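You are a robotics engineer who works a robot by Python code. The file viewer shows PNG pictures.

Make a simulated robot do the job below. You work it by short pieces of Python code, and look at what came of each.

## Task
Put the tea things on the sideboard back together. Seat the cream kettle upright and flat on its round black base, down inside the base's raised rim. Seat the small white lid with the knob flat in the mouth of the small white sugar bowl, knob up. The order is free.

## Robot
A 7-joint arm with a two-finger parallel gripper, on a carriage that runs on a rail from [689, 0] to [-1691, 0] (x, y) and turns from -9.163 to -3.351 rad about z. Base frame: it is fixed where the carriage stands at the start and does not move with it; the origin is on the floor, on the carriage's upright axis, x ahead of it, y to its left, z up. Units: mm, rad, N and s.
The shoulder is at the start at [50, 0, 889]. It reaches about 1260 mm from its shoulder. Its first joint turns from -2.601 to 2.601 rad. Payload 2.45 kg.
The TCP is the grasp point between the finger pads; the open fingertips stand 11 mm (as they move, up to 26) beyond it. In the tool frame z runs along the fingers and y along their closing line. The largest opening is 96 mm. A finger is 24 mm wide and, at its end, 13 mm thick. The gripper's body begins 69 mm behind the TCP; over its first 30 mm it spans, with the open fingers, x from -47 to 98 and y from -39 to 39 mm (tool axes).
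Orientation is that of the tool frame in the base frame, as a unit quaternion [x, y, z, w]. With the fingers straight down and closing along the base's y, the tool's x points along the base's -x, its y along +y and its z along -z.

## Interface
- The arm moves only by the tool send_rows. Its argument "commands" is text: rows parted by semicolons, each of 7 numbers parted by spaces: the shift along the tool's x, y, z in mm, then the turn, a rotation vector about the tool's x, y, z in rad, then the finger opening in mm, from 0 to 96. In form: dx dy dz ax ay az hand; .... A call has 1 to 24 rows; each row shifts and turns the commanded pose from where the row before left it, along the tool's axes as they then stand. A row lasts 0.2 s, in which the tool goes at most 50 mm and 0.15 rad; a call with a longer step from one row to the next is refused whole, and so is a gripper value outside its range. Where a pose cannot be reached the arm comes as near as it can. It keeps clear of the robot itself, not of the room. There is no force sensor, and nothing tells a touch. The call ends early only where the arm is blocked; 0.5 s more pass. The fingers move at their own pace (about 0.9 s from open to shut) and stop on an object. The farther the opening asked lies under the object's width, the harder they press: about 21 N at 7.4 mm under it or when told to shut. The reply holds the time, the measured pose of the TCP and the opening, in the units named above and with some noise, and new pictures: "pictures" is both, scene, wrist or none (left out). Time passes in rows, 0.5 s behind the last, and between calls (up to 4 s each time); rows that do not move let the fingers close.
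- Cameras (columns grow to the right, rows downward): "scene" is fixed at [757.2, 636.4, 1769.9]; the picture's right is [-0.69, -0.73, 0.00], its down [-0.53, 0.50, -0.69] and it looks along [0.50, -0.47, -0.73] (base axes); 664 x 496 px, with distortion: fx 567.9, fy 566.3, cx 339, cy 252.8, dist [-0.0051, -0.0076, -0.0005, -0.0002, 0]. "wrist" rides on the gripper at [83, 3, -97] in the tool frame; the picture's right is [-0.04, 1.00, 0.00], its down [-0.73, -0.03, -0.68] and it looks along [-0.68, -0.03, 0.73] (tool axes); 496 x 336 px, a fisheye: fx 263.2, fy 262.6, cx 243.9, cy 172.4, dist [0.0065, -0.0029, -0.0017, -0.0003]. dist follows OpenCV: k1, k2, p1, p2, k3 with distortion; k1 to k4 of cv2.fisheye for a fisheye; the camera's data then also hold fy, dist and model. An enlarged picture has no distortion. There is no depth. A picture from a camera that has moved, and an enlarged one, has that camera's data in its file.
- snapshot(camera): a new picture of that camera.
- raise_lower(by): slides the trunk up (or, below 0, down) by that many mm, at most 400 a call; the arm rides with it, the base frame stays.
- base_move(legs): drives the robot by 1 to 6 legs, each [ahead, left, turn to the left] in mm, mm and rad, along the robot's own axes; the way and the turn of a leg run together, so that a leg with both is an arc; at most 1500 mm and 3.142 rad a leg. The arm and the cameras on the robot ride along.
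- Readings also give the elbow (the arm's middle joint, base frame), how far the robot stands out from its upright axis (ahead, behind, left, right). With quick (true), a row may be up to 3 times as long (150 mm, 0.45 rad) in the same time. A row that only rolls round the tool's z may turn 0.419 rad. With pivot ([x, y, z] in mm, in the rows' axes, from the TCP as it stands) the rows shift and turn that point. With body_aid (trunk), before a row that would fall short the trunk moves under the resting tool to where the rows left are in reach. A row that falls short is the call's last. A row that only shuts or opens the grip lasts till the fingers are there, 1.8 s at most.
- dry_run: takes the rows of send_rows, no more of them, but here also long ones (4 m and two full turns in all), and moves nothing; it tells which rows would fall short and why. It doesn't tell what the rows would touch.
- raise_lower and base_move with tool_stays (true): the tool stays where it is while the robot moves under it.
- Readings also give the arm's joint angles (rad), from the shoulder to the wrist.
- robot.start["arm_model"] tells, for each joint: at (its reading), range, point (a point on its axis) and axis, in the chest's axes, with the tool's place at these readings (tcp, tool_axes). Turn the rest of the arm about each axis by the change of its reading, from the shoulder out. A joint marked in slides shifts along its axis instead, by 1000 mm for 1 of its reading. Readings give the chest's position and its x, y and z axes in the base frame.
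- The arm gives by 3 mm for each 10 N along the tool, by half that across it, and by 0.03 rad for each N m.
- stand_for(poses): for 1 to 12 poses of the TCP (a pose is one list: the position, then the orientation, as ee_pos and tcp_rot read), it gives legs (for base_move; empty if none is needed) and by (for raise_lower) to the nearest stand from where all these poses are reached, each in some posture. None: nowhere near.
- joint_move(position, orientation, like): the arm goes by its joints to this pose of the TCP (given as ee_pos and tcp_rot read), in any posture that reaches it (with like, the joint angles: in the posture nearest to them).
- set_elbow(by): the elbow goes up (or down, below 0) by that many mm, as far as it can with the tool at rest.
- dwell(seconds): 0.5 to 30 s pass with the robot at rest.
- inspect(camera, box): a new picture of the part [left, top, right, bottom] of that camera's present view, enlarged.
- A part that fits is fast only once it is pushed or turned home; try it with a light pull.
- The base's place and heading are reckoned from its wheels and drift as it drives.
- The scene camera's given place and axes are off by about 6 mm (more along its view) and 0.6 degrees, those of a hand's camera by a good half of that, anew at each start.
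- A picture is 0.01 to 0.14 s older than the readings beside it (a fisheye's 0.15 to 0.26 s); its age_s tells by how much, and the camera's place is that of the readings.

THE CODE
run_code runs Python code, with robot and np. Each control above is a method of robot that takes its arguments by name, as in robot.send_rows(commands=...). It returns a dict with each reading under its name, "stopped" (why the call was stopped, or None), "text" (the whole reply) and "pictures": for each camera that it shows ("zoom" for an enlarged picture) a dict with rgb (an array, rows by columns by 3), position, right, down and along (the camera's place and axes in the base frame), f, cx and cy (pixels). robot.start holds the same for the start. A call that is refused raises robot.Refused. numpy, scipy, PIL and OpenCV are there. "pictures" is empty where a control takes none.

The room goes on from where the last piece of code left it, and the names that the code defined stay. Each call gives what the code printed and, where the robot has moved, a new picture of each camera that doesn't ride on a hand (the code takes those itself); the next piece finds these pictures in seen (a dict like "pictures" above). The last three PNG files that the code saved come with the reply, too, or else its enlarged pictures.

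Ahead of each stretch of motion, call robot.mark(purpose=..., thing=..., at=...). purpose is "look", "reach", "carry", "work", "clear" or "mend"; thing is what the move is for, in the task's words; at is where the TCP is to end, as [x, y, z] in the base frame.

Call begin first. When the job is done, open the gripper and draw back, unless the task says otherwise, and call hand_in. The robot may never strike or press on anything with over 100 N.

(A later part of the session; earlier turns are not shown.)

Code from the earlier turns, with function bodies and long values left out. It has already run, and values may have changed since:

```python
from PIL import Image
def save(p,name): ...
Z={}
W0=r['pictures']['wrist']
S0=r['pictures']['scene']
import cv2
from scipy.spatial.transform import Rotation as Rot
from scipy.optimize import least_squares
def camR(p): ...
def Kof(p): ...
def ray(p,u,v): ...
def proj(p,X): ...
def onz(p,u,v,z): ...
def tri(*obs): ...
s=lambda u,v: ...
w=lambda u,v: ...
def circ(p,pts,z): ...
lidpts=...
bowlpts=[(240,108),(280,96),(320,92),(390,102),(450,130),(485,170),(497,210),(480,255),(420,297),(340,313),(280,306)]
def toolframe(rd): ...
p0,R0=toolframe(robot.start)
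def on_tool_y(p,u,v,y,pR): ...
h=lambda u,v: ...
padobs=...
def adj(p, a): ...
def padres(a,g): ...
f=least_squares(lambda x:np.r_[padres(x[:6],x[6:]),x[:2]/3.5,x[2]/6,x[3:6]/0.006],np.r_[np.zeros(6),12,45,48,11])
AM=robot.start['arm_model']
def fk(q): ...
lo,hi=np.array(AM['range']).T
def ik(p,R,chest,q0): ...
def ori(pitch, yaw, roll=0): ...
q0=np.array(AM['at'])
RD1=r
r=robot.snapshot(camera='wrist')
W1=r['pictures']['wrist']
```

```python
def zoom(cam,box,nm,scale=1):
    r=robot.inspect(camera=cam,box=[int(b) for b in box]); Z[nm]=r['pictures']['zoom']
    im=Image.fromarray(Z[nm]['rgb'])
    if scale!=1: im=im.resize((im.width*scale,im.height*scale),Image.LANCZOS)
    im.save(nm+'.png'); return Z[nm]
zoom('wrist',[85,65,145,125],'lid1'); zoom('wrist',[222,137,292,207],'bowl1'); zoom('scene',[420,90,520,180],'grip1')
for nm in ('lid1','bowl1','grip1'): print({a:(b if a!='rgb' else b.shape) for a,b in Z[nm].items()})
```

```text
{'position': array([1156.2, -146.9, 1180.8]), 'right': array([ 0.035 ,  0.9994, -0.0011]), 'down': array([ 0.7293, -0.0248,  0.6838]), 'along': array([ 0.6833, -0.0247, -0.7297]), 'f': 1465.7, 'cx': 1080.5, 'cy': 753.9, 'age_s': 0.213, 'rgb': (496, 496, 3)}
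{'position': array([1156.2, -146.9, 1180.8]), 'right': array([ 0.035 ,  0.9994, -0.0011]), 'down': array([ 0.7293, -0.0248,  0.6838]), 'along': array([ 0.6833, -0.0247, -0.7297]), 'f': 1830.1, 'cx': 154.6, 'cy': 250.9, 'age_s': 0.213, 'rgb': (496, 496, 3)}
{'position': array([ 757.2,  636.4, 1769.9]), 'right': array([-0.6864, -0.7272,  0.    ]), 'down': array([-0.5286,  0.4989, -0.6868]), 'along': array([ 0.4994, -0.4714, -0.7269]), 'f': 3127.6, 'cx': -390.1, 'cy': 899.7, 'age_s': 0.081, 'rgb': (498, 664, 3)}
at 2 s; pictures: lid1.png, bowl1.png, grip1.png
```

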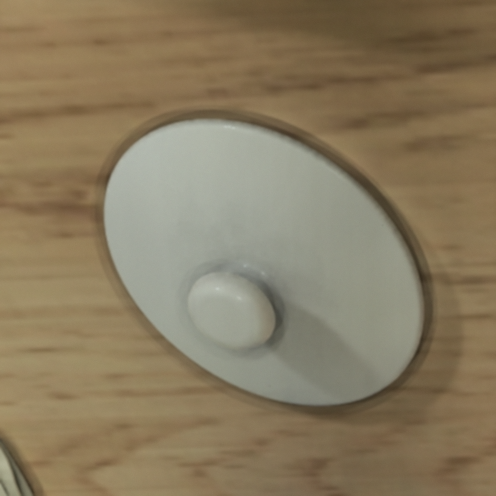

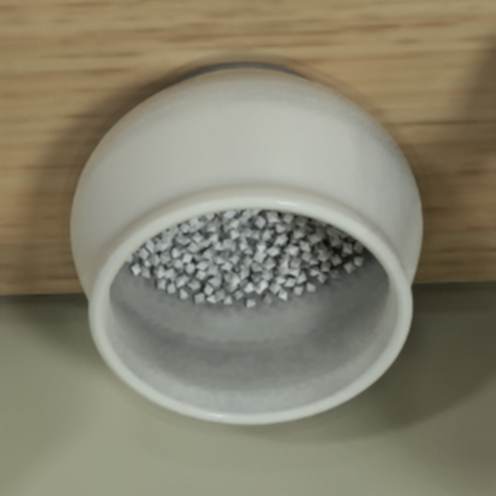

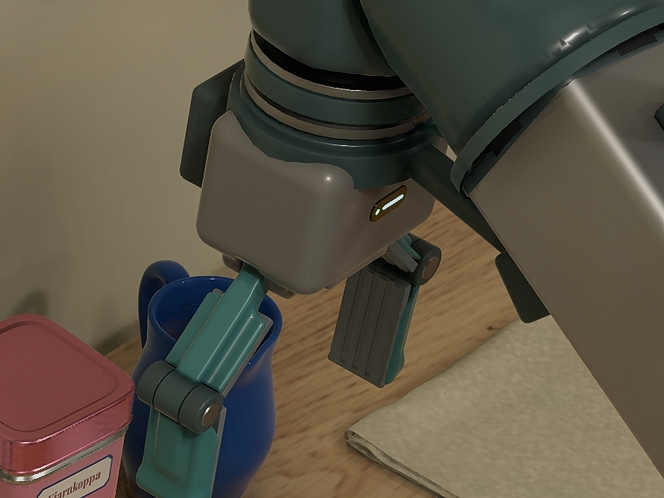

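```python
p1,R1=toolframe(RD1)
# views: name -> group
GRP={'S0':'S','lid':'S','bowl':'S','kettle':'S','base':'S','sugar':'S','handle':'S','grip1':'S','grip':'S',
     'W0':'W0','ws':'W0','wk':'W0','padL':'W0','padR':'W0','W1':'W1','lid1':'W1','bowl1':'W1'}
Z['S0']=S0;Z['W0']=W0;Z['W1']=W1
s2=lambda u,v:('S0',(u+.5)/2-.5,(v+.5)/2-.5,0.7)
w0=lambda u,v:('W0',(u+.5)/2.5-.5,(v+.5)/2.5-.5,0.7)
w1=lambda u,v:('W1',(u+.5)/2.5-.5,(v+.5)/2.5-.5,0.7)
PTS={'knob':[('lid',348,182,2),('ws',102,196,1.5),('lid1',231,310,2)],
 'spoon':[('sugar',355,417,2),('ws',295,154,1.5),w1(591,165)],
 'cfr':[s2(1219,373),w0(72,401)],
 'cbr':[s2(968,242),w1(100,457)],
 'kknob':[('kettle',301,97,2),('wk',256,385,2)],
 'k1':[s2(1011,618),w0(507,266)],'k2':[s2(876,742),w0(796,259)],'k3':[s2(711,895),w0(1034,268)],'k4':[s2(851,841),w0(749,167)],'k5':[s2(831,919),w0(721,115)],
 'plug':[s2(380,460),w0(1026,757),w1(1195,600)],
 'napkin1':[s2(947,341),w1(203,345)],'napkin2':[s2(1067,407),w1(122,104),w0(123,472)],
}
CIR={'lidrim':[('lid',lidpts,2),('lid1',[(104,215),(115,165),(150,131),(200,119),(270,130),(340,168),(395,228),(423,305),(412,362),(375,396),(325,406),(260,394),(190,359),(130,295)],2)],
     'bowlrim':[('bowl',bowlpts,2),('bowl1',[(89,315),(100,355),(140,393),(195,417),(250,423),(310,414),(365,387),(402,345),(412,303),(395,255),(350,212),(300,192),(250,186),(190,196),(135,226),(100,270)],2)]}
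TOOLP=[]  # (view,u,v,sigma,tool pose,point maker)
for nm,uv,c in padobs: TOOLP.append((nm,*uv,3,'W0',c))
TOOLP+=[('grip1',328,358,3,'W1',(-1,-1,0)),('grip1',383,388,3,'W1',(1,-1,0)),('grip1',411,287,3,'W1',(1,-1,1))]
POSE={'W0':(p0,R0),'W1':(p1,R1)}
def solveBA(verbose=True):
    groups=sorted(POSE)
    names=list(PTS); cn=list(CIR)
    x0=[np.zeros(6),np.zeros(6),np.zeros(3),np.array([11.4,42.6,48,11])]+[np.zeros(6) for g in groups]
    for n in names: x0.append(tri(*[(Z[o[0]],o[1],o[2]) for o in PTS[n]])[0])
    for n in cn: x0.append(np.array(CIR0[n],float))
    idx=np.cumsum([0]+[len(a) for a in x0]); X0=np.concatenate(x0)
    def unpack(x): return [x[idx[i]:idx[i+1]] for i in range(len(x0))]
    def gT(P,g):
        n=P[4+groups.index(g)]; c=POSE[g][0]
        Rn=Rot.from_rotvec(n[3:]).as_matrix(); t=c+n[:3]-Rn@c
        if g=='W0':
            Rz=Rot.from_rotvec([0,0,P[2][2]]).as_matrix(); Rn=Rz@Rn; t=Rz@t+np.r_[P[2][:2],0]
        return Rn,t
    def cam(P,v):
        g=GRP[v]
        if g=='S': return adj(Z[v],P[0])
        q=adj(Z[v],P[1]); Rn,t=gT(P,g)
        q['position']=Rn@q['position']+t
        for k in('right','down','along'): q[k]=Rn@q[k]
        return q
    def res(x):
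        P=unpack(x); C={v:cam(P,v) for v in GRP}; r=[]
        r+=list(P[0][:3]/[7,7,12])+list(P[0][3:]/0.011)+list(P[1][:3]/[3.5,3.5,7])+list(P[1][3:]/0.006)+list(P[2]/[6,3,0.005])
        r+=[(P[3][2]-48)/.4,(P[3][3]-11)/.7]
        for i,g in enumerate(groups): r+=list(P[4+i]/[.7,.7,.7,.0015,.0015,.0015])
        k=4+len(groups)
        for i,n in enumerate(names):
            for v,u,w_,sg in PTS[n]: r+=list((proj(C[v],P[k+i])[0]-[u,w_])/sg)
        k+=len(names)
        for i,n in enumerate(cn):
            c=P[k+i]
            for v,pts,sg in CIR[n]:
                Q=np.array([onz(C[v],u,w_,c[2]) for u,w_ in pts]); dist=np.linalg.norm(c[:3]-C[v]['position'])
                r+=list((np.hypot(*(Q[:,:2]-c[:2]).T)-c[3])/(sg*dist/C[v]['f'])/1.5)
        for v,u,w_,sg,g,(sx,sy,b) in TOOLP:
            Rn,t=gT(P,g); gg=P[3]
            X=Rn@(POSE[g][0]+POSE[g][1]@np.array([sx*gg[0],sy*gg[2],gg[3]-b*gg[1]]))+t
            r+=list((proj(C[v],X)[0]-[u,w_])/sg)
        return np.array(r)
    f=least_squares(res,X0,x_scale='jac',loss='soft_l1',f_scale=1.5)
    P=unpack(f.x); sd=unpack(np.sqrt(np.diag(np.linalg.inv(f.jac.T@f.jac))))
    out={'scene':P[0],'wrist':P[1],'odo':P[2],'pad':P[3]}; sdo={'scene':sd[0],'wrist':sd[1],'odo':sd[2],'pad':sd[3]}
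    k=4+len(groups)
    for i,n in enumerate(names+cn): out[n]=P[k+i]; sdo[n]=sd[k+i]
    out['cams']={v:cam(P,v) for v in GRP}
    if verbose:
        np.set_printoptions(suppress=True,linewidth=150)
        for n in sdo: print(n,out[n].round(4 if n in('scene','wrist','odo') else 1),'+-',sdo[n].round(3 if n in('scene','wrist','odo') else 1))
        print('rms',np.sqrt(np.mean(f.fun**2)).round(2),'max',np.abs(f.fun).max().round(1))
    return out
CIR0={'lidrim':[1323,-368,807,40],'bowlrim':[1473,-133,865,39]}
BA=solveBA()
```

```text
scene [-1.8936 -2.3076  0.386  -0.0048  0.0054 -0.0099] +- [4.937 4.052 9.594 0.004 0.004 0.003]
wrist [-3.1621 -0.7244  7.0247  0.0082 -0.0041  0.0015] +- [0.543 0.746 1.233 0.004 0.004 0.003]
odo [ 1.5455 -1.002   0.0006] +- [3.38  2.737 0.002]
pad [11.5 42.7 48.1 11. ] +- [0.3 0.6 0.4 0.7]
knob [1321.7 -374.3  823.9] +- [2.4 3.1 4.1]
spoon [1293.8 -167.4  795.4] +- [2.3 1.7 4.2]
cfr [1106.8 -686.1  799.7] +- [ 5.4 13.9  9.9]
cbr [1511.3 -673.9  810.6] +- [18.9 29.7 21.2]
kknob [1233.1  252.3 1014.9] +- [2.4 3.6 2.8]
k1 [1096.6 -260.7  653.3] +- [2.9 3.3 6.6]
k2 [1096.    -1.   654.5] +- [2.7 2.5 5.6]
k3 [1095.6  260.   650.7] +- [3.  4.1 5.7]
k4 [1095.    -1.7  413.9] +- [3.4 3.2 8.6]
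k5 [1094.    -1.3  174.4] +- [ 4.2  4.  12. ]
plug [1528.3  303.1  992. ] +- [4.1 4.3 3.3]
napkin1 [1412.7 -501.   777.6] +- [11.8 17.3 18.4]
napkin2 [1200.6 -474.2  803.1] +- [2.6 5.1 5.1]
lidrim [1322.5 -375.6  799.7   40.1] +- [2.3 3.  4.2 0.4]
bowlrim [1475.  -140.1  856.3   39.6] +- [3.1 1.6 3.3 0.4]
rms 6.78 max 86.4
at 2 s; pictures: none, as the robot has not moved
```

```python
def showres():
    for n in PTS:
        print(n,[(v,(proj(BA['cams'][v],BA[n])[0]-[u,w_]).round(1).tolist()) for v,u,w_,sg in PTS[n]])
showres()
```

```text
knob [('lid', [0.3, -0.4]), ('ws', [-1.6, -0.0]), ('lid1', [1.0, -0.2])]
spoon [('sugar', [1.0, -0.1]), ('ws', [-1.0, -0.5]), ('W1', [0.5, 0.3])]
cfr [('S0', [-0.2, 0.4]), ('W0', [-0.4, 0.2])]
cbr [('S0', [0.2, -0.1]), ('W1', [0.2, -0.1])]
kknob [('kettle', [0.0, 0.2]), ('wk', [-0.1, 0.2])]
k1 [('S0', [0.1, 0.2]), ('W0', [-0.0, 0.2])]
k2 [('S0', [0.0, 0.0]), ('W0', [-0.0, 0.0])]
k3 [('S0', [-0.1, -0.1]), ('W0', [0.1, -0.2])]
k4 [('S0', [0.1, 0.1]), ('W0', [-0.0, 0.2])]
k5 [('S0', [0.1, 0.1]), ('W0', [-0.0, 0.2])]
plug [('S0', [0.0, -0.3]), ('W0', [0.9, 0.4]), ('W1', [-0.5, -0.5])]
napkin1 [('S0', [-0.8, -1.0]), ('W1', [-0.1, -1.0])]
napkin2 [('S0', [0.9, 1.0]), ('W1', [-0.8, 0.8]), ('W0', [60.5, -0.1])]
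at 2 s; pictures: none, as the robot has not moved
```

```python
PTS['napkin2']=PTS['napkin2'][:2]; PTS.pop('napkin1')
BA=solveBA()
from scipy.spatial.transform import Slerp
from scipy.interpolate import CubicSpline, PchipInterpolator
CMD=[np.array([1239.8,-149.6,1083.5]),R1.copy()]
def rows_for(poses,start=None):
    p,R=start if start is not None else CMD; out=[]
    for q,Q,o in poses:
        d=R.T@(np.array(q)-p); a=Rot.from_matrix(R.T@Q).as_rotvec()
        out.append(' '.join(f'{v:.2f}' for v in d)+' '+' '.join(f'{v:.5f}' for v in a)+f' {o:.1f}')
        p,R=np.array(q,float),Q
    return '; '.join(out)
def path(way,n,o0,o1=None,ease=True,start=None,ofrac=1.0):
    # way: list of (p,R); smooth curve from the commanded pose, n rows
    st=start if start is not None else CMD
    P=np.array([st[0]]+[np.array(a[0],float) for a in way]); Rs=Rot.from_matrix([st[1]]+[a[1] for a in way])
    ang=np.array([(Rs[i].inv()*Rs[i+1]).magnitude() for i in range(len(P)-1)])
    L=np.r_[0,np.cumsum(np.maximum(np.linalg.norm(np.diff(P,axis=0),axis=1),ang*300)+1e-6)]
    cs=PchipInterpolator(L,P) if len(P)>2 else (lambda t:P[0]+(P[1]-P[0])*t/L[-1]); sl=Slerp(L,Rs)
    wts=np.ones(n)
    if ease and n>=4: 
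        wts=np.minimum(1,np.minimum(np.arange(n)+.7,np.arange(n)[::-1]+.6)/2.2)
    t=np.cumsum(wts)/wts.sum()*L[-1]; t[-1]=L[-1]
    o1=o0 if o1 is None else o1
    return [(np.array(cs(x)),sl(x).as_matrix(),o0+(o1-o0)*min(1,(i+1)/n/ofrac)) for i,x in enumerate(t)]
def steps(poses,start=None):
    p,R=start if start is not None else CMD; m=[]
    for q,Q,o in poses:
        m.append((np.linalg.norm(q-p),Rot.from_matrix(R.T@Q).magnitude())); p,R=q,Q
    return np.max(m,axis=0).round(3)
LOG=[]
def go(poses,pictures='none',**kw):
    global CMD
    r=robot.send_rows(commands=rows_for(poses),pictures=pictures,**kw)
    CMD=[np.array(poses[-1][0],float),poses[-1][1].copy()]
    p,R=toolframe(r); LOG.append((CMD,p,R))
    print('stopped',r['stopped'],'| pos',p,'err',(p-CMD[0]).round(1),'rot err',Rot.from_matrix(R@CMD[1].T).as_rotvec().round(4),'open',r['opening'],'q',r['joint angles'],'chest',r['chest position'])
    return r
RL=ori(20,0)
knob=BA['knob']
pre=knob-RL[:,2]*(17+55)
pl=path([(pre+np.array([-12,25,55]),RL),(pre,RL)],10,96,46)
print(pre,steps(pl))
print(robot.dry_run(commands=rows_for(pl))['text'])
```

```text
scene [-1.7216 -2.2769  1.451  -0.0044  0.0053 -0.0094] +- [4.927 4.032 9.581 0.003 0.004 0.003]
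wrist [-3.1183 -0.916   7.0436  0.0068 -0.0044  0.0017] +- [0.546 0.739 1.239 0.004 0.004 0.003]
odo [ 0.7858 -1.1679  0.    ] +- [3.375 2.756 0.002]
pad [11.5 42.7 48.1 10.9] +- [0.3 0.6 0.4 0.7]
knob [1322.2 -374.6  823.6] +- [2.4 3.  4.1]
spoon [1294.2 -167.8  795.3] +- [2.3 1.7 4.2]
cfr [1108.5 -691.3  796.5] +- [ 5.3 13.7  9.8]
cbr [1510.8 -672.9  811.6] +- [18.8 29.6 21.1]
kknob [1233.4  251.9 1015. ] +- [2.4 3.6 2.7]
k1 [1097.6 -262.2  651.4] +- [2.9 3.2 6.6]
k2 [1096.8   -1.6  653.6] +- [2.6 2.5 5.6]
k3 [1096.3  259.4  650.4] +- [2.9 4.1 5.7]
k4 [1096.    -2.5  412.9] +- [3.3 3.2 8.6]
k5 [1095.2   -2.2  173.1] +- [ 4.1  3.9 11.9]
plug [1528.3  302.6  992.5] +- [4.1 4.3 3.3]
napkin2 [1198.5 -459.9  816.9] +- [2.4 6.6 7.2]
lidrim [1322.7 -375.4  800.    40.1] +- [2.3 2.9 4.1 0.4]
bowlrim [1475.2 -140.2  856.7   39.6] +- [3.1 1.6 3.2 0.4]
rms 0.64 max 2.1
[1297.52470527 -374.62864766  891.27974506] [41.327  0.053]
every row is in reach
at 2 s; pictures: scene
```

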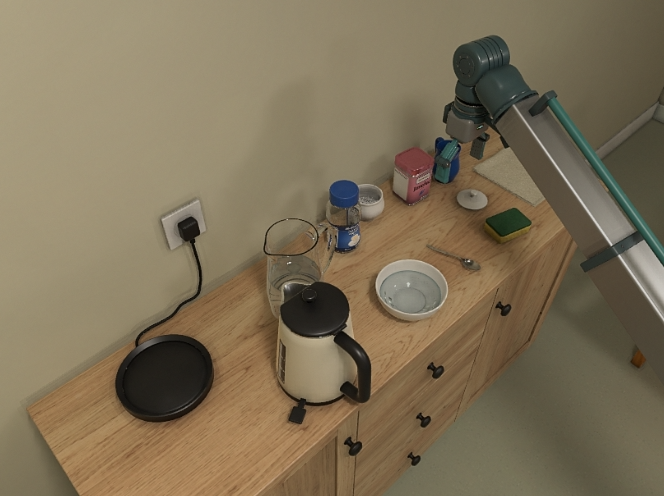

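```python
robot.mark(purpose='reach',thing='small white lid with the knob',at=[1316,-375,840])
RD2=go(pl,pictures='wrist')
W2=RD2['pictures']['wrist']
W2=robot.snapshot(camera='wrist')['pictures']['wrist']
Image.fromarray(W2['rgb']).resize((1240,840),Image.LANCZOS).save('w2.png')
print(proj(adj(W2,BA['wrist']),BA['knob']))
u,v=proj(adj(W2,BA['wrist']),BA['lidrim'][:3])[0]
zoom('wrist',[u-70,max(0,v-55),u+70,max(0,v-55)+140],'lid2',2)
zoom('scene',[440,150,520,225],'grip2')
```

```text
stopped None | pos [1297.1 -373.4  891.3] err [-0.4  1.2  0. ] rot err [-0.0046 -0.0006  0.0032] open 45.7 q [0.426, 1.792, 0.239, 0.237, 0.143, -1.47, -0.417] chest [339.6, -0.1, 888.6]
[[248.1812406   95.69697398]]
at 5 s; pictures: scene, w2.png, lid2.png, grip2.png
```

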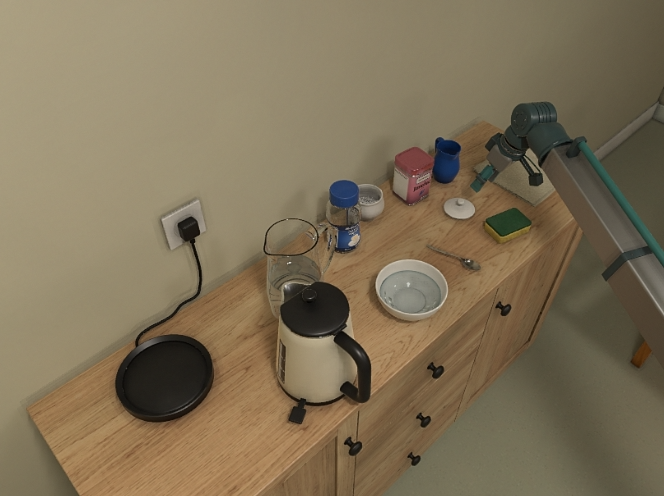

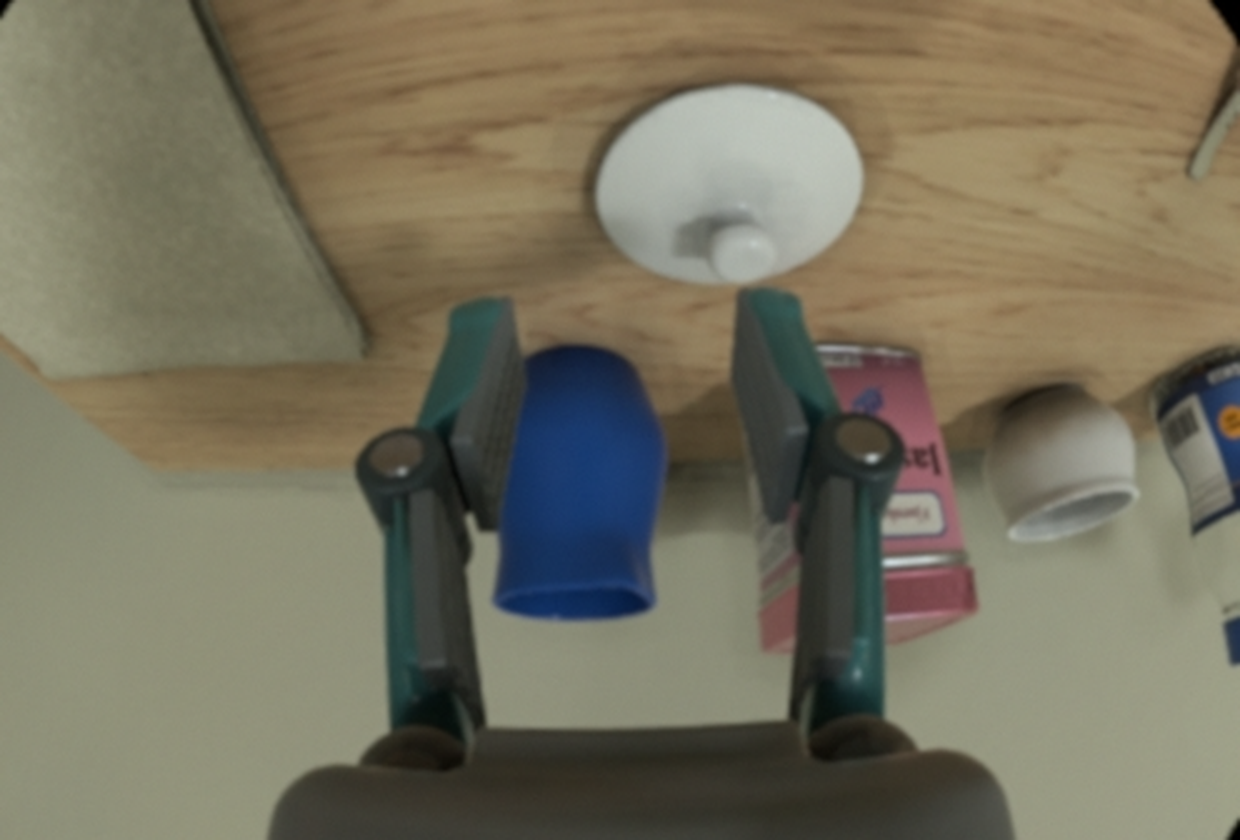

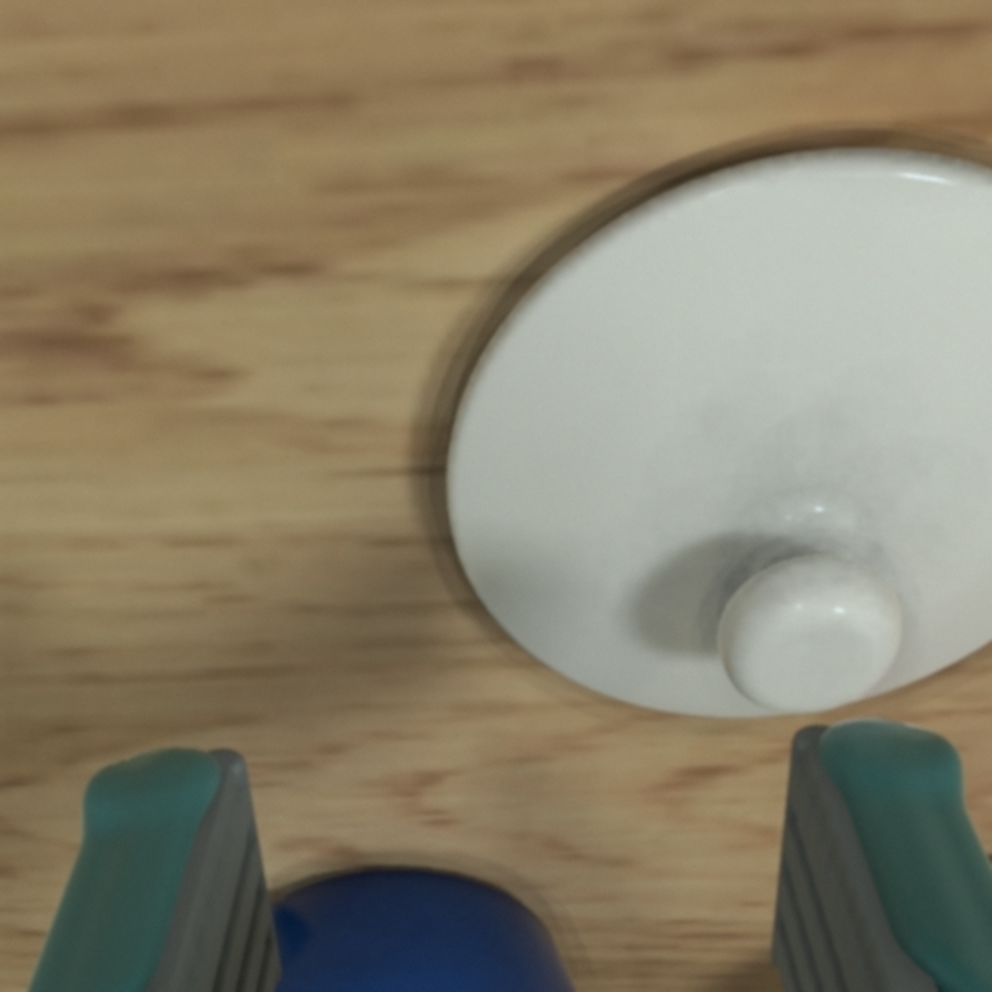

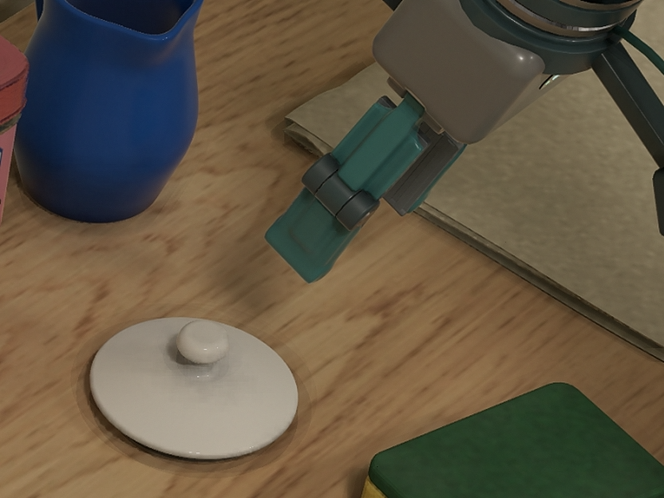

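```python
S2=robot.snapshot(camera='scene')['pictures']['scene']
d=np.abs(cv2.GaussianBlur(S2['rgb'].astype(np.float32),(3,3),0)-cv2.GaussianBlur(S0['rgb'].astype(np.float32),(3,3),0)).max(2)
Image.fromarray(np.clip(d*5,0,255).astype(np.uint8)).resize((1328,992)).save('diff.png')
zoom('wrist',[228,20,358,130],'lid2',2)
zoom('scene',[428,184,492,232],'lidS2')
```

```text
at 5 s; pictures: diff.png, lid2.png, lidS2.png
```

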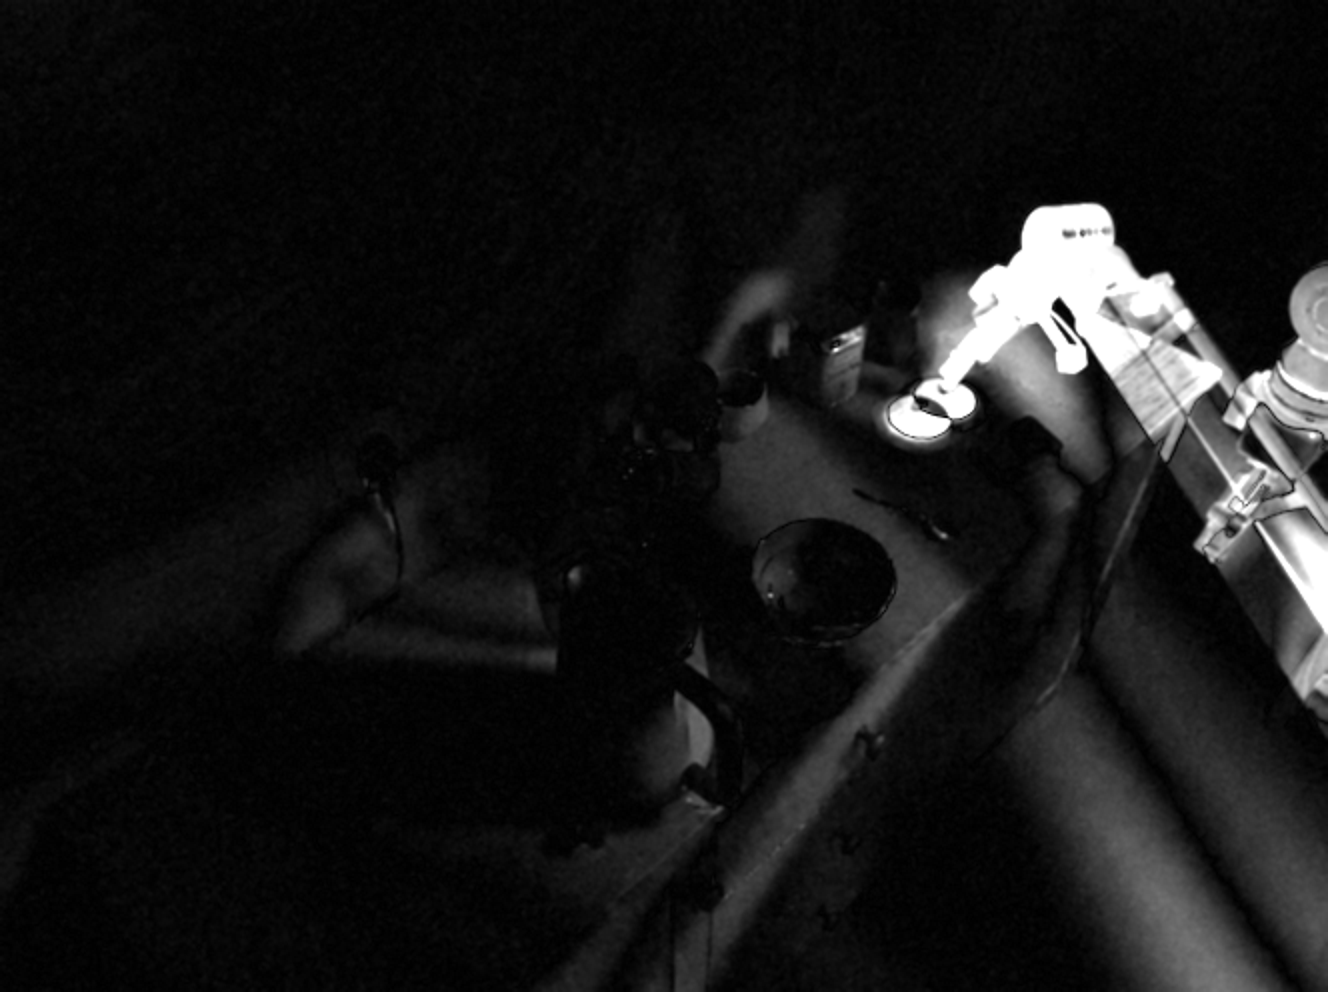

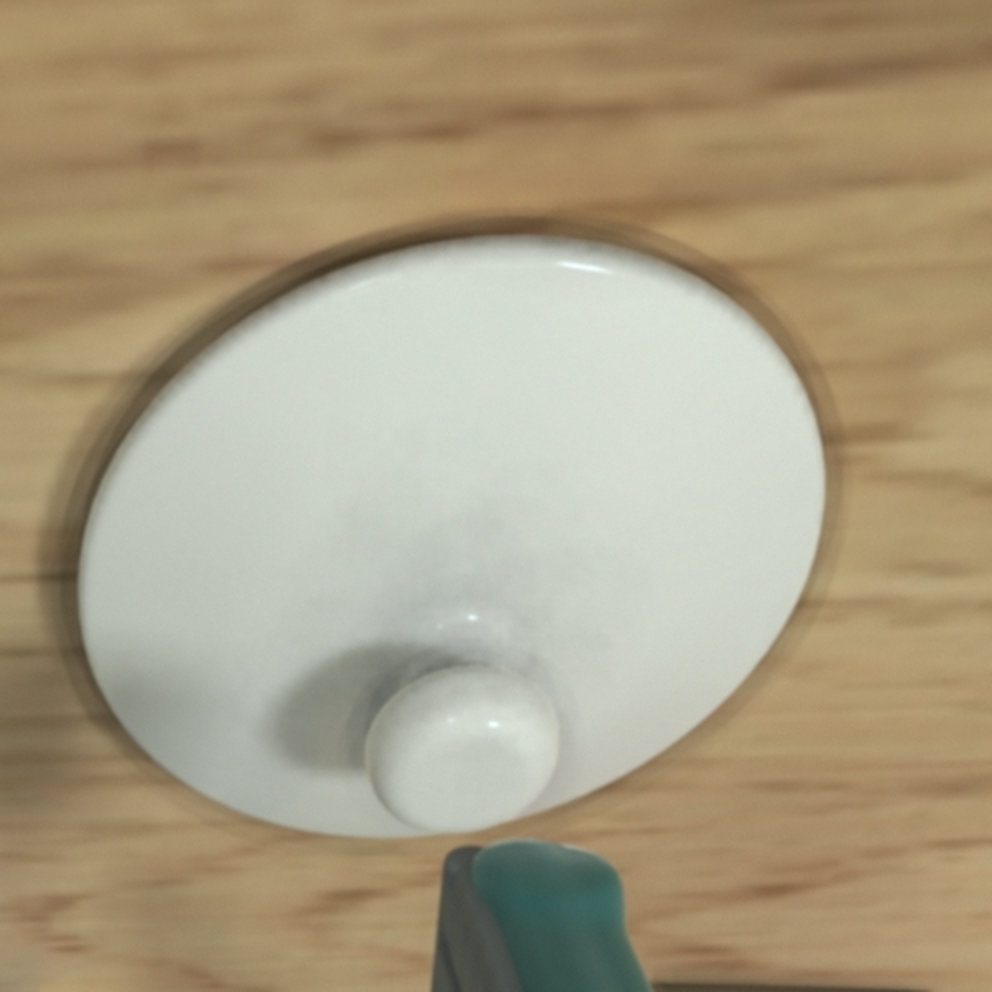

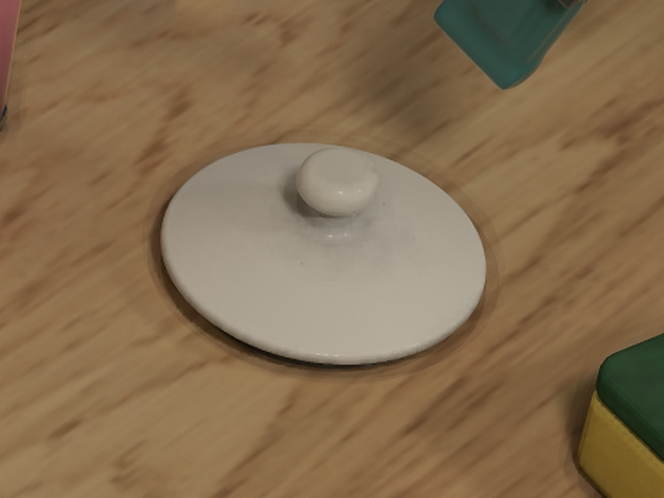

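```python
zoom('wrist',[385,145,465,225],'bowl2',2)
zoom('wrist',[165,105,340,225],'pads2',2)
```

```text
at 5 s; pictures: bowl2.png, pads2.png
```

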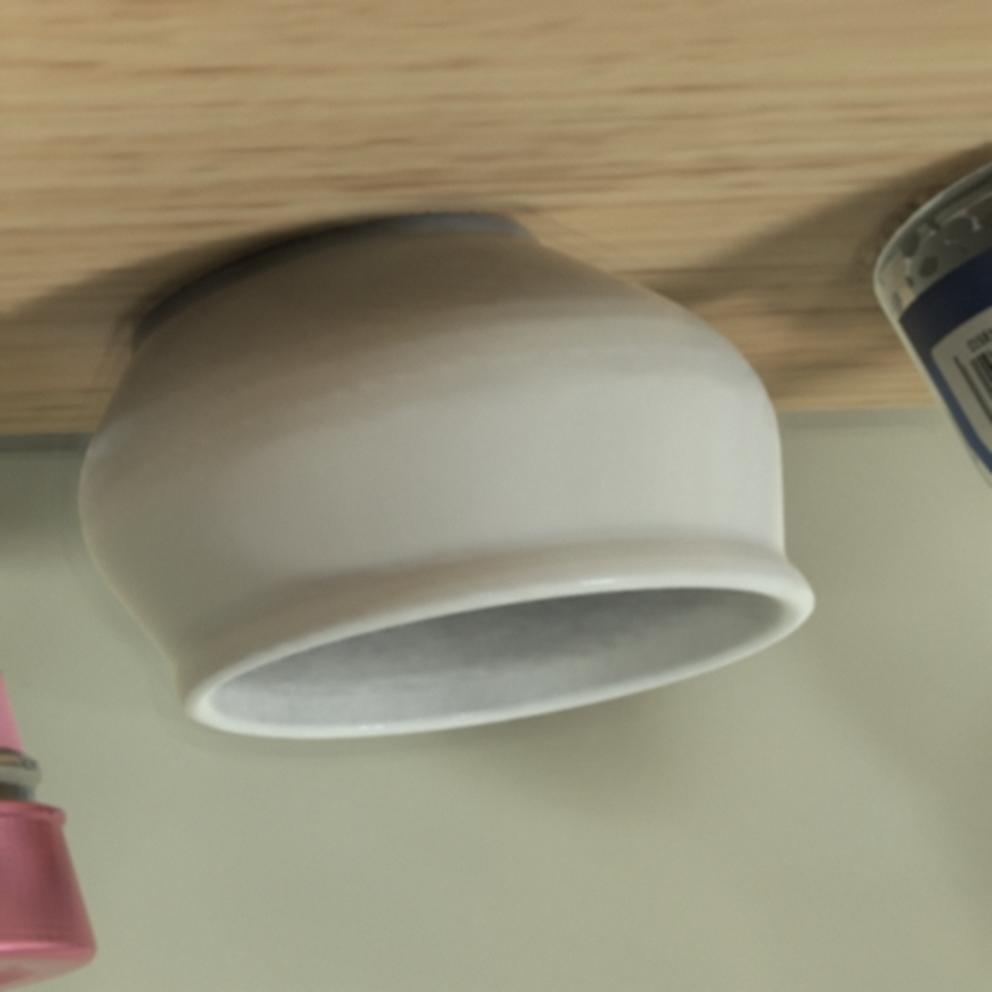

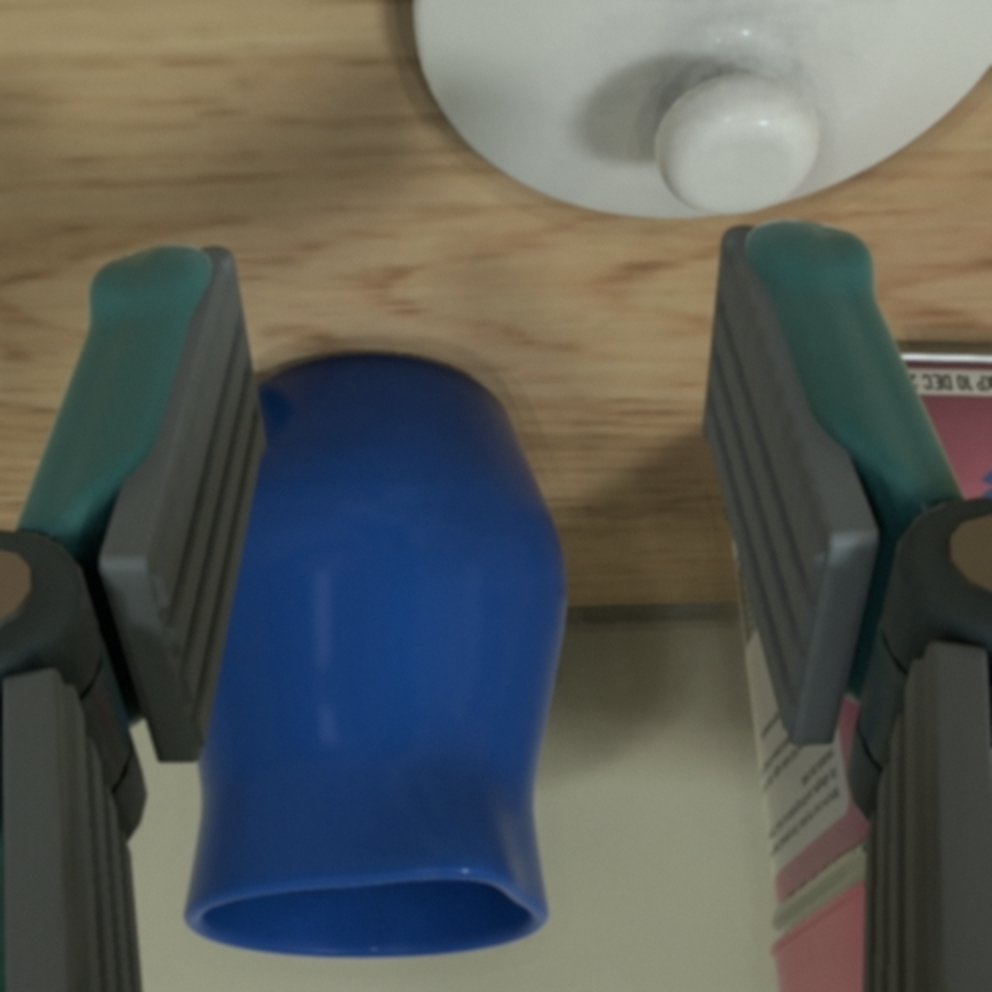

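```python
p2,R2=toolframe(RD2); POSE['W2']=(p2,R2); Z['W2']=W2
GRP.update({'W2':'W2','lid2':'W2','bowl2':'W2','pads2':'W2','lidS2':'S','grip2':'S'})
H=lambda L:[h(*a) for a in L]
PTS['knobB']=[('lidS2',337,182,2),('lid2',*h(463,748),2)]
PTS['spoon'].append(('W2',(1197+.5)/2.5-.5,(178+.5)/2.5-.5,0.8))
CIR['lidrimB']=[('lidS2',[(161,238),(180,182),(230,152),(295,143),(410,168),(462,213),(486,268),(468,319),(412,354),(340,364),(260,346),(195,303)],2),
 ('lid2',H([(79,585),(100,488),(165,392),(260,310),(380,255),(510,236),(620,248),(730,300),(800,385),(826,480),(805,590),(740,690),(640,768),(380,837),(270,820),(160,765),(100,685)]),2)]
CIR0['lidrimB']=[1322,-340,803,40]
CIR['bowlrim']=CIR['bowlrim'][:2]+[('bowl2',H([(186,708),(230,731),(320,739),(450,730),(600,702),(720,666),(790,632),(814,600)]),3)]
TH=np.linspace(0,2*np.pi,181)
def circ_res(C,c,pts):
    Q=proj(C,np.c_[c[0]+c[3]*np.cos(TH),c[1]+c[3]*np.sin(TH),np.full_like(TH,c[2])])
    pts=np.array(pts,float); A=Q[:-1];B=Q[1:]-A
    D=pts[:,None,:]-A[None]; t=np.clip((D*B).sum(2)/(B*B).sum(1),0,1)
    E=D-t[...,None]*B; dist=np.linalg.norm(E,axis=2); i=dist.argmin(1); k=np.arange(len(pts))
    return dist[k,i]*np.sign(B[i,0]*E[k,i,1]-B[i,1]*E[k,i,0])
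EXTRA=lambda o:[(o['knob'][2]-o['knobB'][2])/.3,(o['lidrim'][2]-o['lidrimB'][2])/.3,(o['lidrim'][3]-o['lidrimB'][3])/.2,*((o['knob'][:2]-o['lidrim'][:2])/.7),*((o['knobB'][:2]-o['lidrimB'][:2])/.7)]
def solveBA(verbose=True):
    groups=sorted(POSE)
    names=list(PTS); cn=list(CIR)
    x0=[BA['scene'].copy(),BA['wrist'].copy(),np.zeros(3),np.array([11.4,42.6,48,11])]+[np.zeros(6) for g in groups]
    for n in names: x0.append(tri(*[(Z[o[0]],o[1],o[2]) for o in PTS[n]])[0])
    for n in cn: x0.append(np.array(BA.get(n,CIR0[n]),float))
    idx=np.cumsum([0]+[len(a) for a in x0]); X0=np.concatenate(x0)
    def unpack(x): return [x[idx[i]:idx[i+1]] for i in range(len(x0))]
    def gT(P,g):
        n=P[4+groups.index(g)]; c=POSE[g][0]
        Rn=Rot.from_rotvec(n[3:]).as_matrix(); t=c+n[:3]-Rn@c
        if g=='W0':
            Rz=Rot.from_rotvec([0,0,P[2][2]]).as_matrix(); Rn=Rz@Rn; t=Rz@t+np.r_[P[2][:2],0]
        return Rn,t
    def cam(P,v):
        g=GRP[v]
        if g=='S': return adj(Z[v],P[0])
        q=adj(Z[v],P[1]); Rn,t=gT(P,g)
        q['position']=Rn@q['position']+t
        for k in('right','down','along'): q[k]=Rn@q[k]
        return q
    def res(x):
        P=unpack(x); C={v:cam(P,v) for v in GRP}; r=[]
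        r+=list(P[0][:3]/[7,7,12])+list(P[0][3:]/0.011)+list(P[1][:3]/[3.5,3.5,7])+list(P[1][3:]/0.006)+list(P[2]/[6,3,0.005])
        r+=[(P[3][2]-48)/.4,(P[3][3]-11)/.7]
        for i,g in enumerate(groups): r+=list(P[4+i]/[.7,.7,.7,.002,.002,.002])
        k=4+len(groups); o=dict(zip(names+cn,P[k:])); r+=list(EXTRA(o))
        for n in names:
            for v,u,w_,sg in PTS[n]: r+=list((proj(C[v],o[n])[0]-[u,w_])/sg)
        for n in cn:
            for v,pts,sg in CIR[n]: r+=list(circ_res(C[v],o[n],pts)/sg/1.5)
        for v,u,w_,sg,g,(sx,sy,b) in TOOLP:
            Rn,t=gT(P,g); gg=P[3]
            X=Rn@(POSE[g][0]+POSE[g][1]@np.array([sx*gg[0],sy*gg[2],gg[3]-b*gg[1]]))+t
            r+=list((proj(C[v],X)[0]-[u,w_])/sg)
        return np.array(r)
    f=least_squares(res,X0,x_scale='jac',loss='soft_l1',f_scale=1.5,max_nfev=40)
    P=unpack(f.x); sd=unpack(np.sqrt(np.diag(np.linalg.inv(f.jac.T@f.jac))))
    out={'scene':P[0],'wrist':P[1],'odo':P[2],'pad':P[3]}; sdo={'scene':sd[0],'wrist':sd[1],'odo':sd[2],'pad':sd[3]}
    k=4+len(groups)
    for i,n in enumerate(names+cn): out[n]=P[k+i]; sdo[n]=sd[k+i]
    out['cams']={v:cam(P,v) for v in GRP}
    if verbose:
        for n in sdo: print(n,out[n].round(4 if n in('scene','wrist','odo') else 1),'+-',sdo[n].round(3 if n in('scene','wrist','odo') else 1))
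        print('rms',np.sqrt(np.mean(f.fun**2)).round(2),'max',np.abs(f.fun).max().round(1))
    return out
BA=solveBA()
C=BA['cams']['pads2']
for uv in [(232,250),(267,440),(198,760),(148,565)]: print(on_tool_y(C,*h(*uv),-22.9,(p2,R2)))
for uv in [(724,232),(703,428),(793,742),(833,540)]: print(on_tool_y(C,*h(*uv),22.9,(p2,R2)))
C=BA['cams']['lid2']
print('knob dia',(560-366)/2/C['f']*((BA['knobB']-C['position'])@C['along']))
```

```text
scene [-9.6989  4.5174  7.3824  0.0051  0.0146 -0.0084] +- [5.832 4.265 8.95  0.004 0.004 0.004]
wrist [-1.16   -1.416   6.642   0.0022 -0.0201 -0.    ] +- [0.604 0.738 1.311 0.003 0.005 0.003]
odo [ 0.5154 -0.9864 -0.0009] +- [3.229 2.814 0.003]
pad [11.6 42.6 48.3 10.7] +- [0.3 0.6 0.4 0.7]
knob [1326.7 -389.7  819.9] +- [1.9 2.6 3.3]
spoon [1294.5 -174.8  801. ] +- [1.8 2.4 3.4]
cfr [1108.8 -707.   797.4] +- [ 5.5 14.5 10.2]
cbr [1494.9 -659.5  837.3] +- [19.6 31.2 21.5]
kknob [1237.3  246.9 1011.8] +- [2.7 4.1 2.7]
k1 [1099.  -270.7  652.5] +- [2.9 3.6 6.3]
k2 [1099.9   -9.7  652.8] +- [2.8 3.1 5.3]
k3 [1101.6  251.2  646.5] +- [3.3 4.5 5.3]
k4 [1100.1  -13.5  411.6] +- [3.4 3.7 8. ]
k5 [1100.3  -16.2  171.1] +- [ 4.2  4.4 11.2]
plug [1532.1  295.3  989.2] +- [4.  4.8 3.3]
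napkin2 [1198.4 -469.9  820.1] +- [2.3 6.9 7.2]
knobB [1328.3 -338.7  819.8] +- [1.8 2.3 3.3]
lidrim [1326.7 -389.8  797.3   40.9] +- [1.9 2.6 3.4 0.4]
bowlrim [1476.7 -148.4  859.    39.8] +- [2.6 2.5 3.1 0.4]
lidrimB [1328.1 -339.   797.1   40.9] +- [1.8 2.3 3.4 0.4]
rms 1.05 max 5.4
[  7.2 -22.9  36.1]
[-17.6 -22.9  36.3]
[-12.8 -22.9 -13.1]
[  9.3 -22.9 -12.2]
[18.9 22.9 15.8]
[-3.2 22.9 17.6]
[  5.1  22.9 -27.2]
[ 24.4  22.9 -28. ]
knob dia 20.760834199004446
at 5 s; pictures: none, as the robot has not moved
```

```python
def showres():
    for n in PTS:
        print(n,[(v,(proj(BA['cams'][v],BA[n])[0]-[u,w_]).round(1).tolist()) for v,u,w_,sg in PTS[n]])
    for n in CIR:
        for v,pts,sg in CIR[n]: print(n,v,circ_res(BA['cams'][v],BA[n],pts).round(1))
showres()
for nm in('W2','lid2','bowl2','pads2','lidS2'): print(nm,{a:(b if a!='rgb' else b.shape) for a,b in Z[nm].items()})
print(p2+R2@[83,3,-97],R2@np.array([-0.04,1,0]))
```

```text
knob [('lid', [-1.6, 1.9]), ('ws', [-3.0, -3.6]), ('lid1', [-1.2, 0.9])]
spoon [('sugar', [2.6, -2.4]), ('ws', [0.9, 1.8]), ('W1', [0.9, 0.4]), ('W2', [-0.3, -0.9])]
cfr [('S0', [0.0, -0.0]), ('W0', [0.0, -0.0])]
cbr [('S0', [0.6, -0.6]), ('W1', [0.9, -0.2])]
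kknob [('kettle', [0.1, 0.4]), ('wk', [-0.2, 0.4])]
k1 [('S0', [0.1, 0.4]), ('W0', [-0.1, 0.4])]
k2 [('S0', [0.1, 0.2]), ('W0', [-0.0, 0.2])]
k3 [('S0', [-0.1, -0.1]), ('W0', [0.1, -0.2])]
k4 [('S0', [0.1, 0.1]), ('W0', [-0.0, 0.2])]
k5 [('S0', [0.1, 0.1]), ('W0', [-0.0, 0.1])]
plug [('S0', [0.2, 0.0]), ('W0', [1.3, -0.1]), ('W1', [-0.6, 0.2])]
napkin2 [('S0', [0.4, -0.2]), ('W1', [0.3, 0.1])]
knobB [('lidS2', [0.9, -2.8]), ('lid2', [0.7, -0.8])]
lidrim lid [-6.3 -1.4  0.9  0.7  5.9  0.1 -1.7 -2.7 -1.7 -0.9 -1.  -4.3]
lidrim lid1 [-0.4 -0.3  0.6  0.8  2.3  3.5  3.   2.3  2.3  1.7 -0.1 -1.3  1.1  1.2]
bowlrim bowl [-2.  -0.4  0.5  0.3  0.3 -1.7 -0.4 -0.9 -1.2  0.2 -0.3]
bowlrim bowl1 [-0.6  2.5  1.8  2.7  2.3  1.6  0.2 -1.3 -2.4 -3.6 -0.1  2.1  3.4  2.4 -0.7 -3.2]
bowlrim bowl2 [-13.5  -9.4  -5.1  -3.   -2.6  -1.9   2.9  15.4]
lidrimB lidS2 [-3.6 -1.4 -1.6 -3.  -1.5 -5.9 -5.  -1.8  0.9  2.8  1.3 -2.2]
lidrimB lid2 [ 0.7  0.9 -0.2  1.4  2.1  1.2  0.8 -0.5 -2.4 -1.2  0.5  2.1  2.1  2.1  1.8  2.8  1.3]
W2 {'position': array([1186.2, -370.5,  954.2]), 'right': array([0.0344, 0.9993, 0.011 ]), 'down': array([ 0.4546, -0.0254,  0.8903]), 'along': array([ 0.8901, -0.0256, -0.4551]), 'f': 263.2, 'cx': 243.9, 'cy': 172.4, 'fy': 262.6, 'dist': array([ 0.0065, -0.0029, -0.0017, -0.0003]), 'model': 'fisheye', 'age_s': 0.226, 'rgb': (336, 496, 3)}
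lid2 {'position': array([1186.2, -370.5,  954.2]), 'right': array([0.0344, 0.9993, 0.011 ]), 'down': array([ 0.4546, -0.0254,  0.8903]), 'along': array([ 0.8901, -0.0256, -0.4551]), 'f': 832.1, 'cx': 56.7, 'cy': 609.4, 'age_s': 0.226, 'rgb': (496, 496, 3)}
bowl2 {'position': array([1186.2, -370.5,  954.2]), 'right': array([0.0344, 0.9993, 0.011 ]), 'down': array([ 0.4546, -0.0254,  0.8903]), 'along': array([ 0.8901, -0.0256, -0.4551]), 'f': 919.2, 'cx': -545.9, 'cy': 187.4, 'age_s': 0.226, 'rgb': (496, 496, 3)}
pads2 {'position': array([1186.2, -370.5,  954.2]), 'right': array([0.0344, 0.9993, 0.011 ]), 'down': array([ 0.4546, -0.0254,  0.8903]), 'along': array([ 0.8901, -0.0256, -0.4551]), 'f': 701.3, 'cx': 221.6, 'cy': 269.7, 'age_s': 0.226, 'rgb': (496, 496, 3)}
lidS2 {'position': array([ 757.2,  636.4, 1769.9]), 'right': array([-0.6864, -0.7272,  0.    ]), 'down': array([-0.5286,  0.4989, -0.6868]), 'along': array([ 0.4994, -0.4714, -0.7269]), 'f': 5870.3, 'cx': -919.5, 'cy': 713.3, 'age_s': 0.128, 'rgb': (498, 664, 3)}
[1185.88067564 -370.4701323   953.9791653 ] [0.03433648 1.00016935 0.00907026]
at 5 s; pictures: none, as the robot has not moved
```

```python
wA=np.array([-3.1183,-0.916,7.0436,0.0068,-0.0044,0.0017])
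sA=np.array([-1.7216,-2.2769,1.451,-0.0044,0.0053,-0.0094])
C=adj(Z['pads2'],wA)
for uv in [(232,250),(267,440),(198,760),(148,565)]: print(on_tool_y(C,*h(*uv),-22.9,(p2,R2)))
for uv in [(724,232),(703,428),(793,742),(833,540)]: print(on_tool_y(C,*h(*uv),22.9,(p2,R2)))
def fitc(C,pts,c0,r):
    f=least_squares(lambda x:circ_res(C,np.r_[x,r],pts),c0); return f.x.round(1),f.fun.round(1)
print('lid B wrist',fitc(adj(Z['lid2'],wA),CIR['lidrimB'][1][1],[1322,-335,803],40.1))
print('lid B scene',circ(adj(Z['lidS2'],sA),CIR['lidrimB'][0][1],800),circ(adj(Z['lidS2'],sA),CIR['lidrimB'][0][1],805))
print('lid A scene',circ(adj(Z['lid'],sA),lidpts,800),circ(adj(Z['lid'],sA),lidpts,805))
print('lid A wrist',fitc(adj(Z['lid1'],wA),CIR['lidrim'][1][1],[1322,-370,803],40.1))
print('knobB',tri((adj(Z['lidS2'],sA),337,182),(adj(Z['lid2'],wA),*h(463,748))))
print('bowl w1',fitc(adj(Z['bowl1'],wA),CIR['bowlrim'][1][1],[1475,-140,860],39.6))
print('bowl w2',fitc(adj(Z['bowl2'],wA),CIR['bowlrim'][2][1],[1475,-140,860],39.6))
print('bowl tri w1 w2',tri((adj(Z['bowl1'],wA),250,305),(adj(Z['bowl2'],wA),*h(500,652))))
print('spoon',tri((adj(W1,wA),*w1(591,165)[1:3]),(adj(W2,wA),*w1(1197,178)[1:3])))
print('napkin',tri((adj(W1,wA),*w1(203,345)[1:3]),(adj(W2,wA),*w1(364,357)[1:3])))
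```

```text
[ 11.8 -22.9  22.2]
[-11.8 -22.9  23.9]
[ -5.3 -22.9 -23.6]
[ 15.2 -22.9 -23.5]
[ 9.9 22.9 25.3]
[-13.8  22.9  25.8]
[ -7.5  22.9 -21.7]
[ 14.   22.9 -22. ]
lid B wrist (array([1324.6, -341.4,  804.5]), array([-0.9, -0.1, -0.7,  1.1,  1.8,  0.8,  0.5, -0.8, -2.4, -0.9,  0.7,  2. ,  1.5,  0.3, -0.5,  0.2, -1. ]))
lid B scene (array([1323.5, -323.9,   39.9]), np.float64(0.8)) (array([1320.6, -319. ,   39.7]), np.float64(0.8))
lid A scene (array([1322.6, -375.7,   40.2]), np.float64(1.2)) (array([1319.7, -370.5,   40. ]), np.float64(1.2))
lid A wrist (array([1323.3, -375.7,  799.8]), array([-0.3,  0.1,  0.4, -0.3, -0. ,  0.3, -0.5, -0.6,  0.6,  1.1, -0.4, -1.8,  0.5,  0.6]))
knobB (array([1333.8, -337.2,  812.9]), [4.1, 4.1])
bowl w1 (array([1474.2, -140.3,  858.1]), array([-1.6,  0.4, -0.5,  0.9,  1.3,  1.7,  1.3,  0.2, -1.4, -3.7, -0.6,  1.8,  3.4,  2.9,  0. , -3. ]))
bowl w2 (array([1482.5, -134.2,  859. ]), array([ 0.1, -1.1,  0.5,  1.3,  0.7, -0.2, -1.1,  0.3]))
bowl tri w1 w2 (array([1469.5, -140.5,  860.6]), [0.3, 0.3])
spoon (array([1294.2, -168.4,  800.5]), [2.0, 2.0])
napkin (array([1399.8, -480.3,  803.8]), [1.0, 1.0])
at 5 s; pictures: none, as the robot has not moved
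```

```python
RD2b=robot.dwell(seconds=0.5)
print(RD2b['text'])
W2b=robot.snapshot(camera='wrist')['pictures']['wrist']
Image.fromarray(W2b['rgb']).resize((1240,840),Image.LANCZOS).save('w2b.png')
zoom('wrist',[250,20,390,140],'lid3',2)
zoom('scene',[424,186,488,234],'lidS3')
print('grip2 knob',onz(adj(Z['grip2'],sA),203,342,826),'lidS2 knob',onz(adj(Z['lidS2'],sA),337,182,826))
```

```text
time_s: 5.6
ee_pos: [1297.0, -373.4, 891.1]
tcp_rot: [-0.002, 0.985, -0.002, 0.174]
opening: 45.7
joint angles: [0.426, 1.792, 0.239, 0.237, 0.141, -1.47, -0.415]
elbow: [1135.7, -333.6, 1072.2]
trunk travel left (down, up): [-394.0, 316.0]
robot x, y, heading: [339.5, 0.9, 0.001]
stands out: [976.0, 2242.0, 300.0, 426.0]
chest position: [339.6, -0.1, 888.6]
chest axes: [[1.0, 0.0044, 0.0], [-0.0044, 1.0, 0.0], [0.0, 0.0, 1.0]]
grip2 knob [1321.38042977 -320.21084195  826.        ] lidS2 knob [1321.48746395 -320.06047647  826.        ]
at 6 s; pictures: scene, w2b.png, lid3.png, lidS3.png
```

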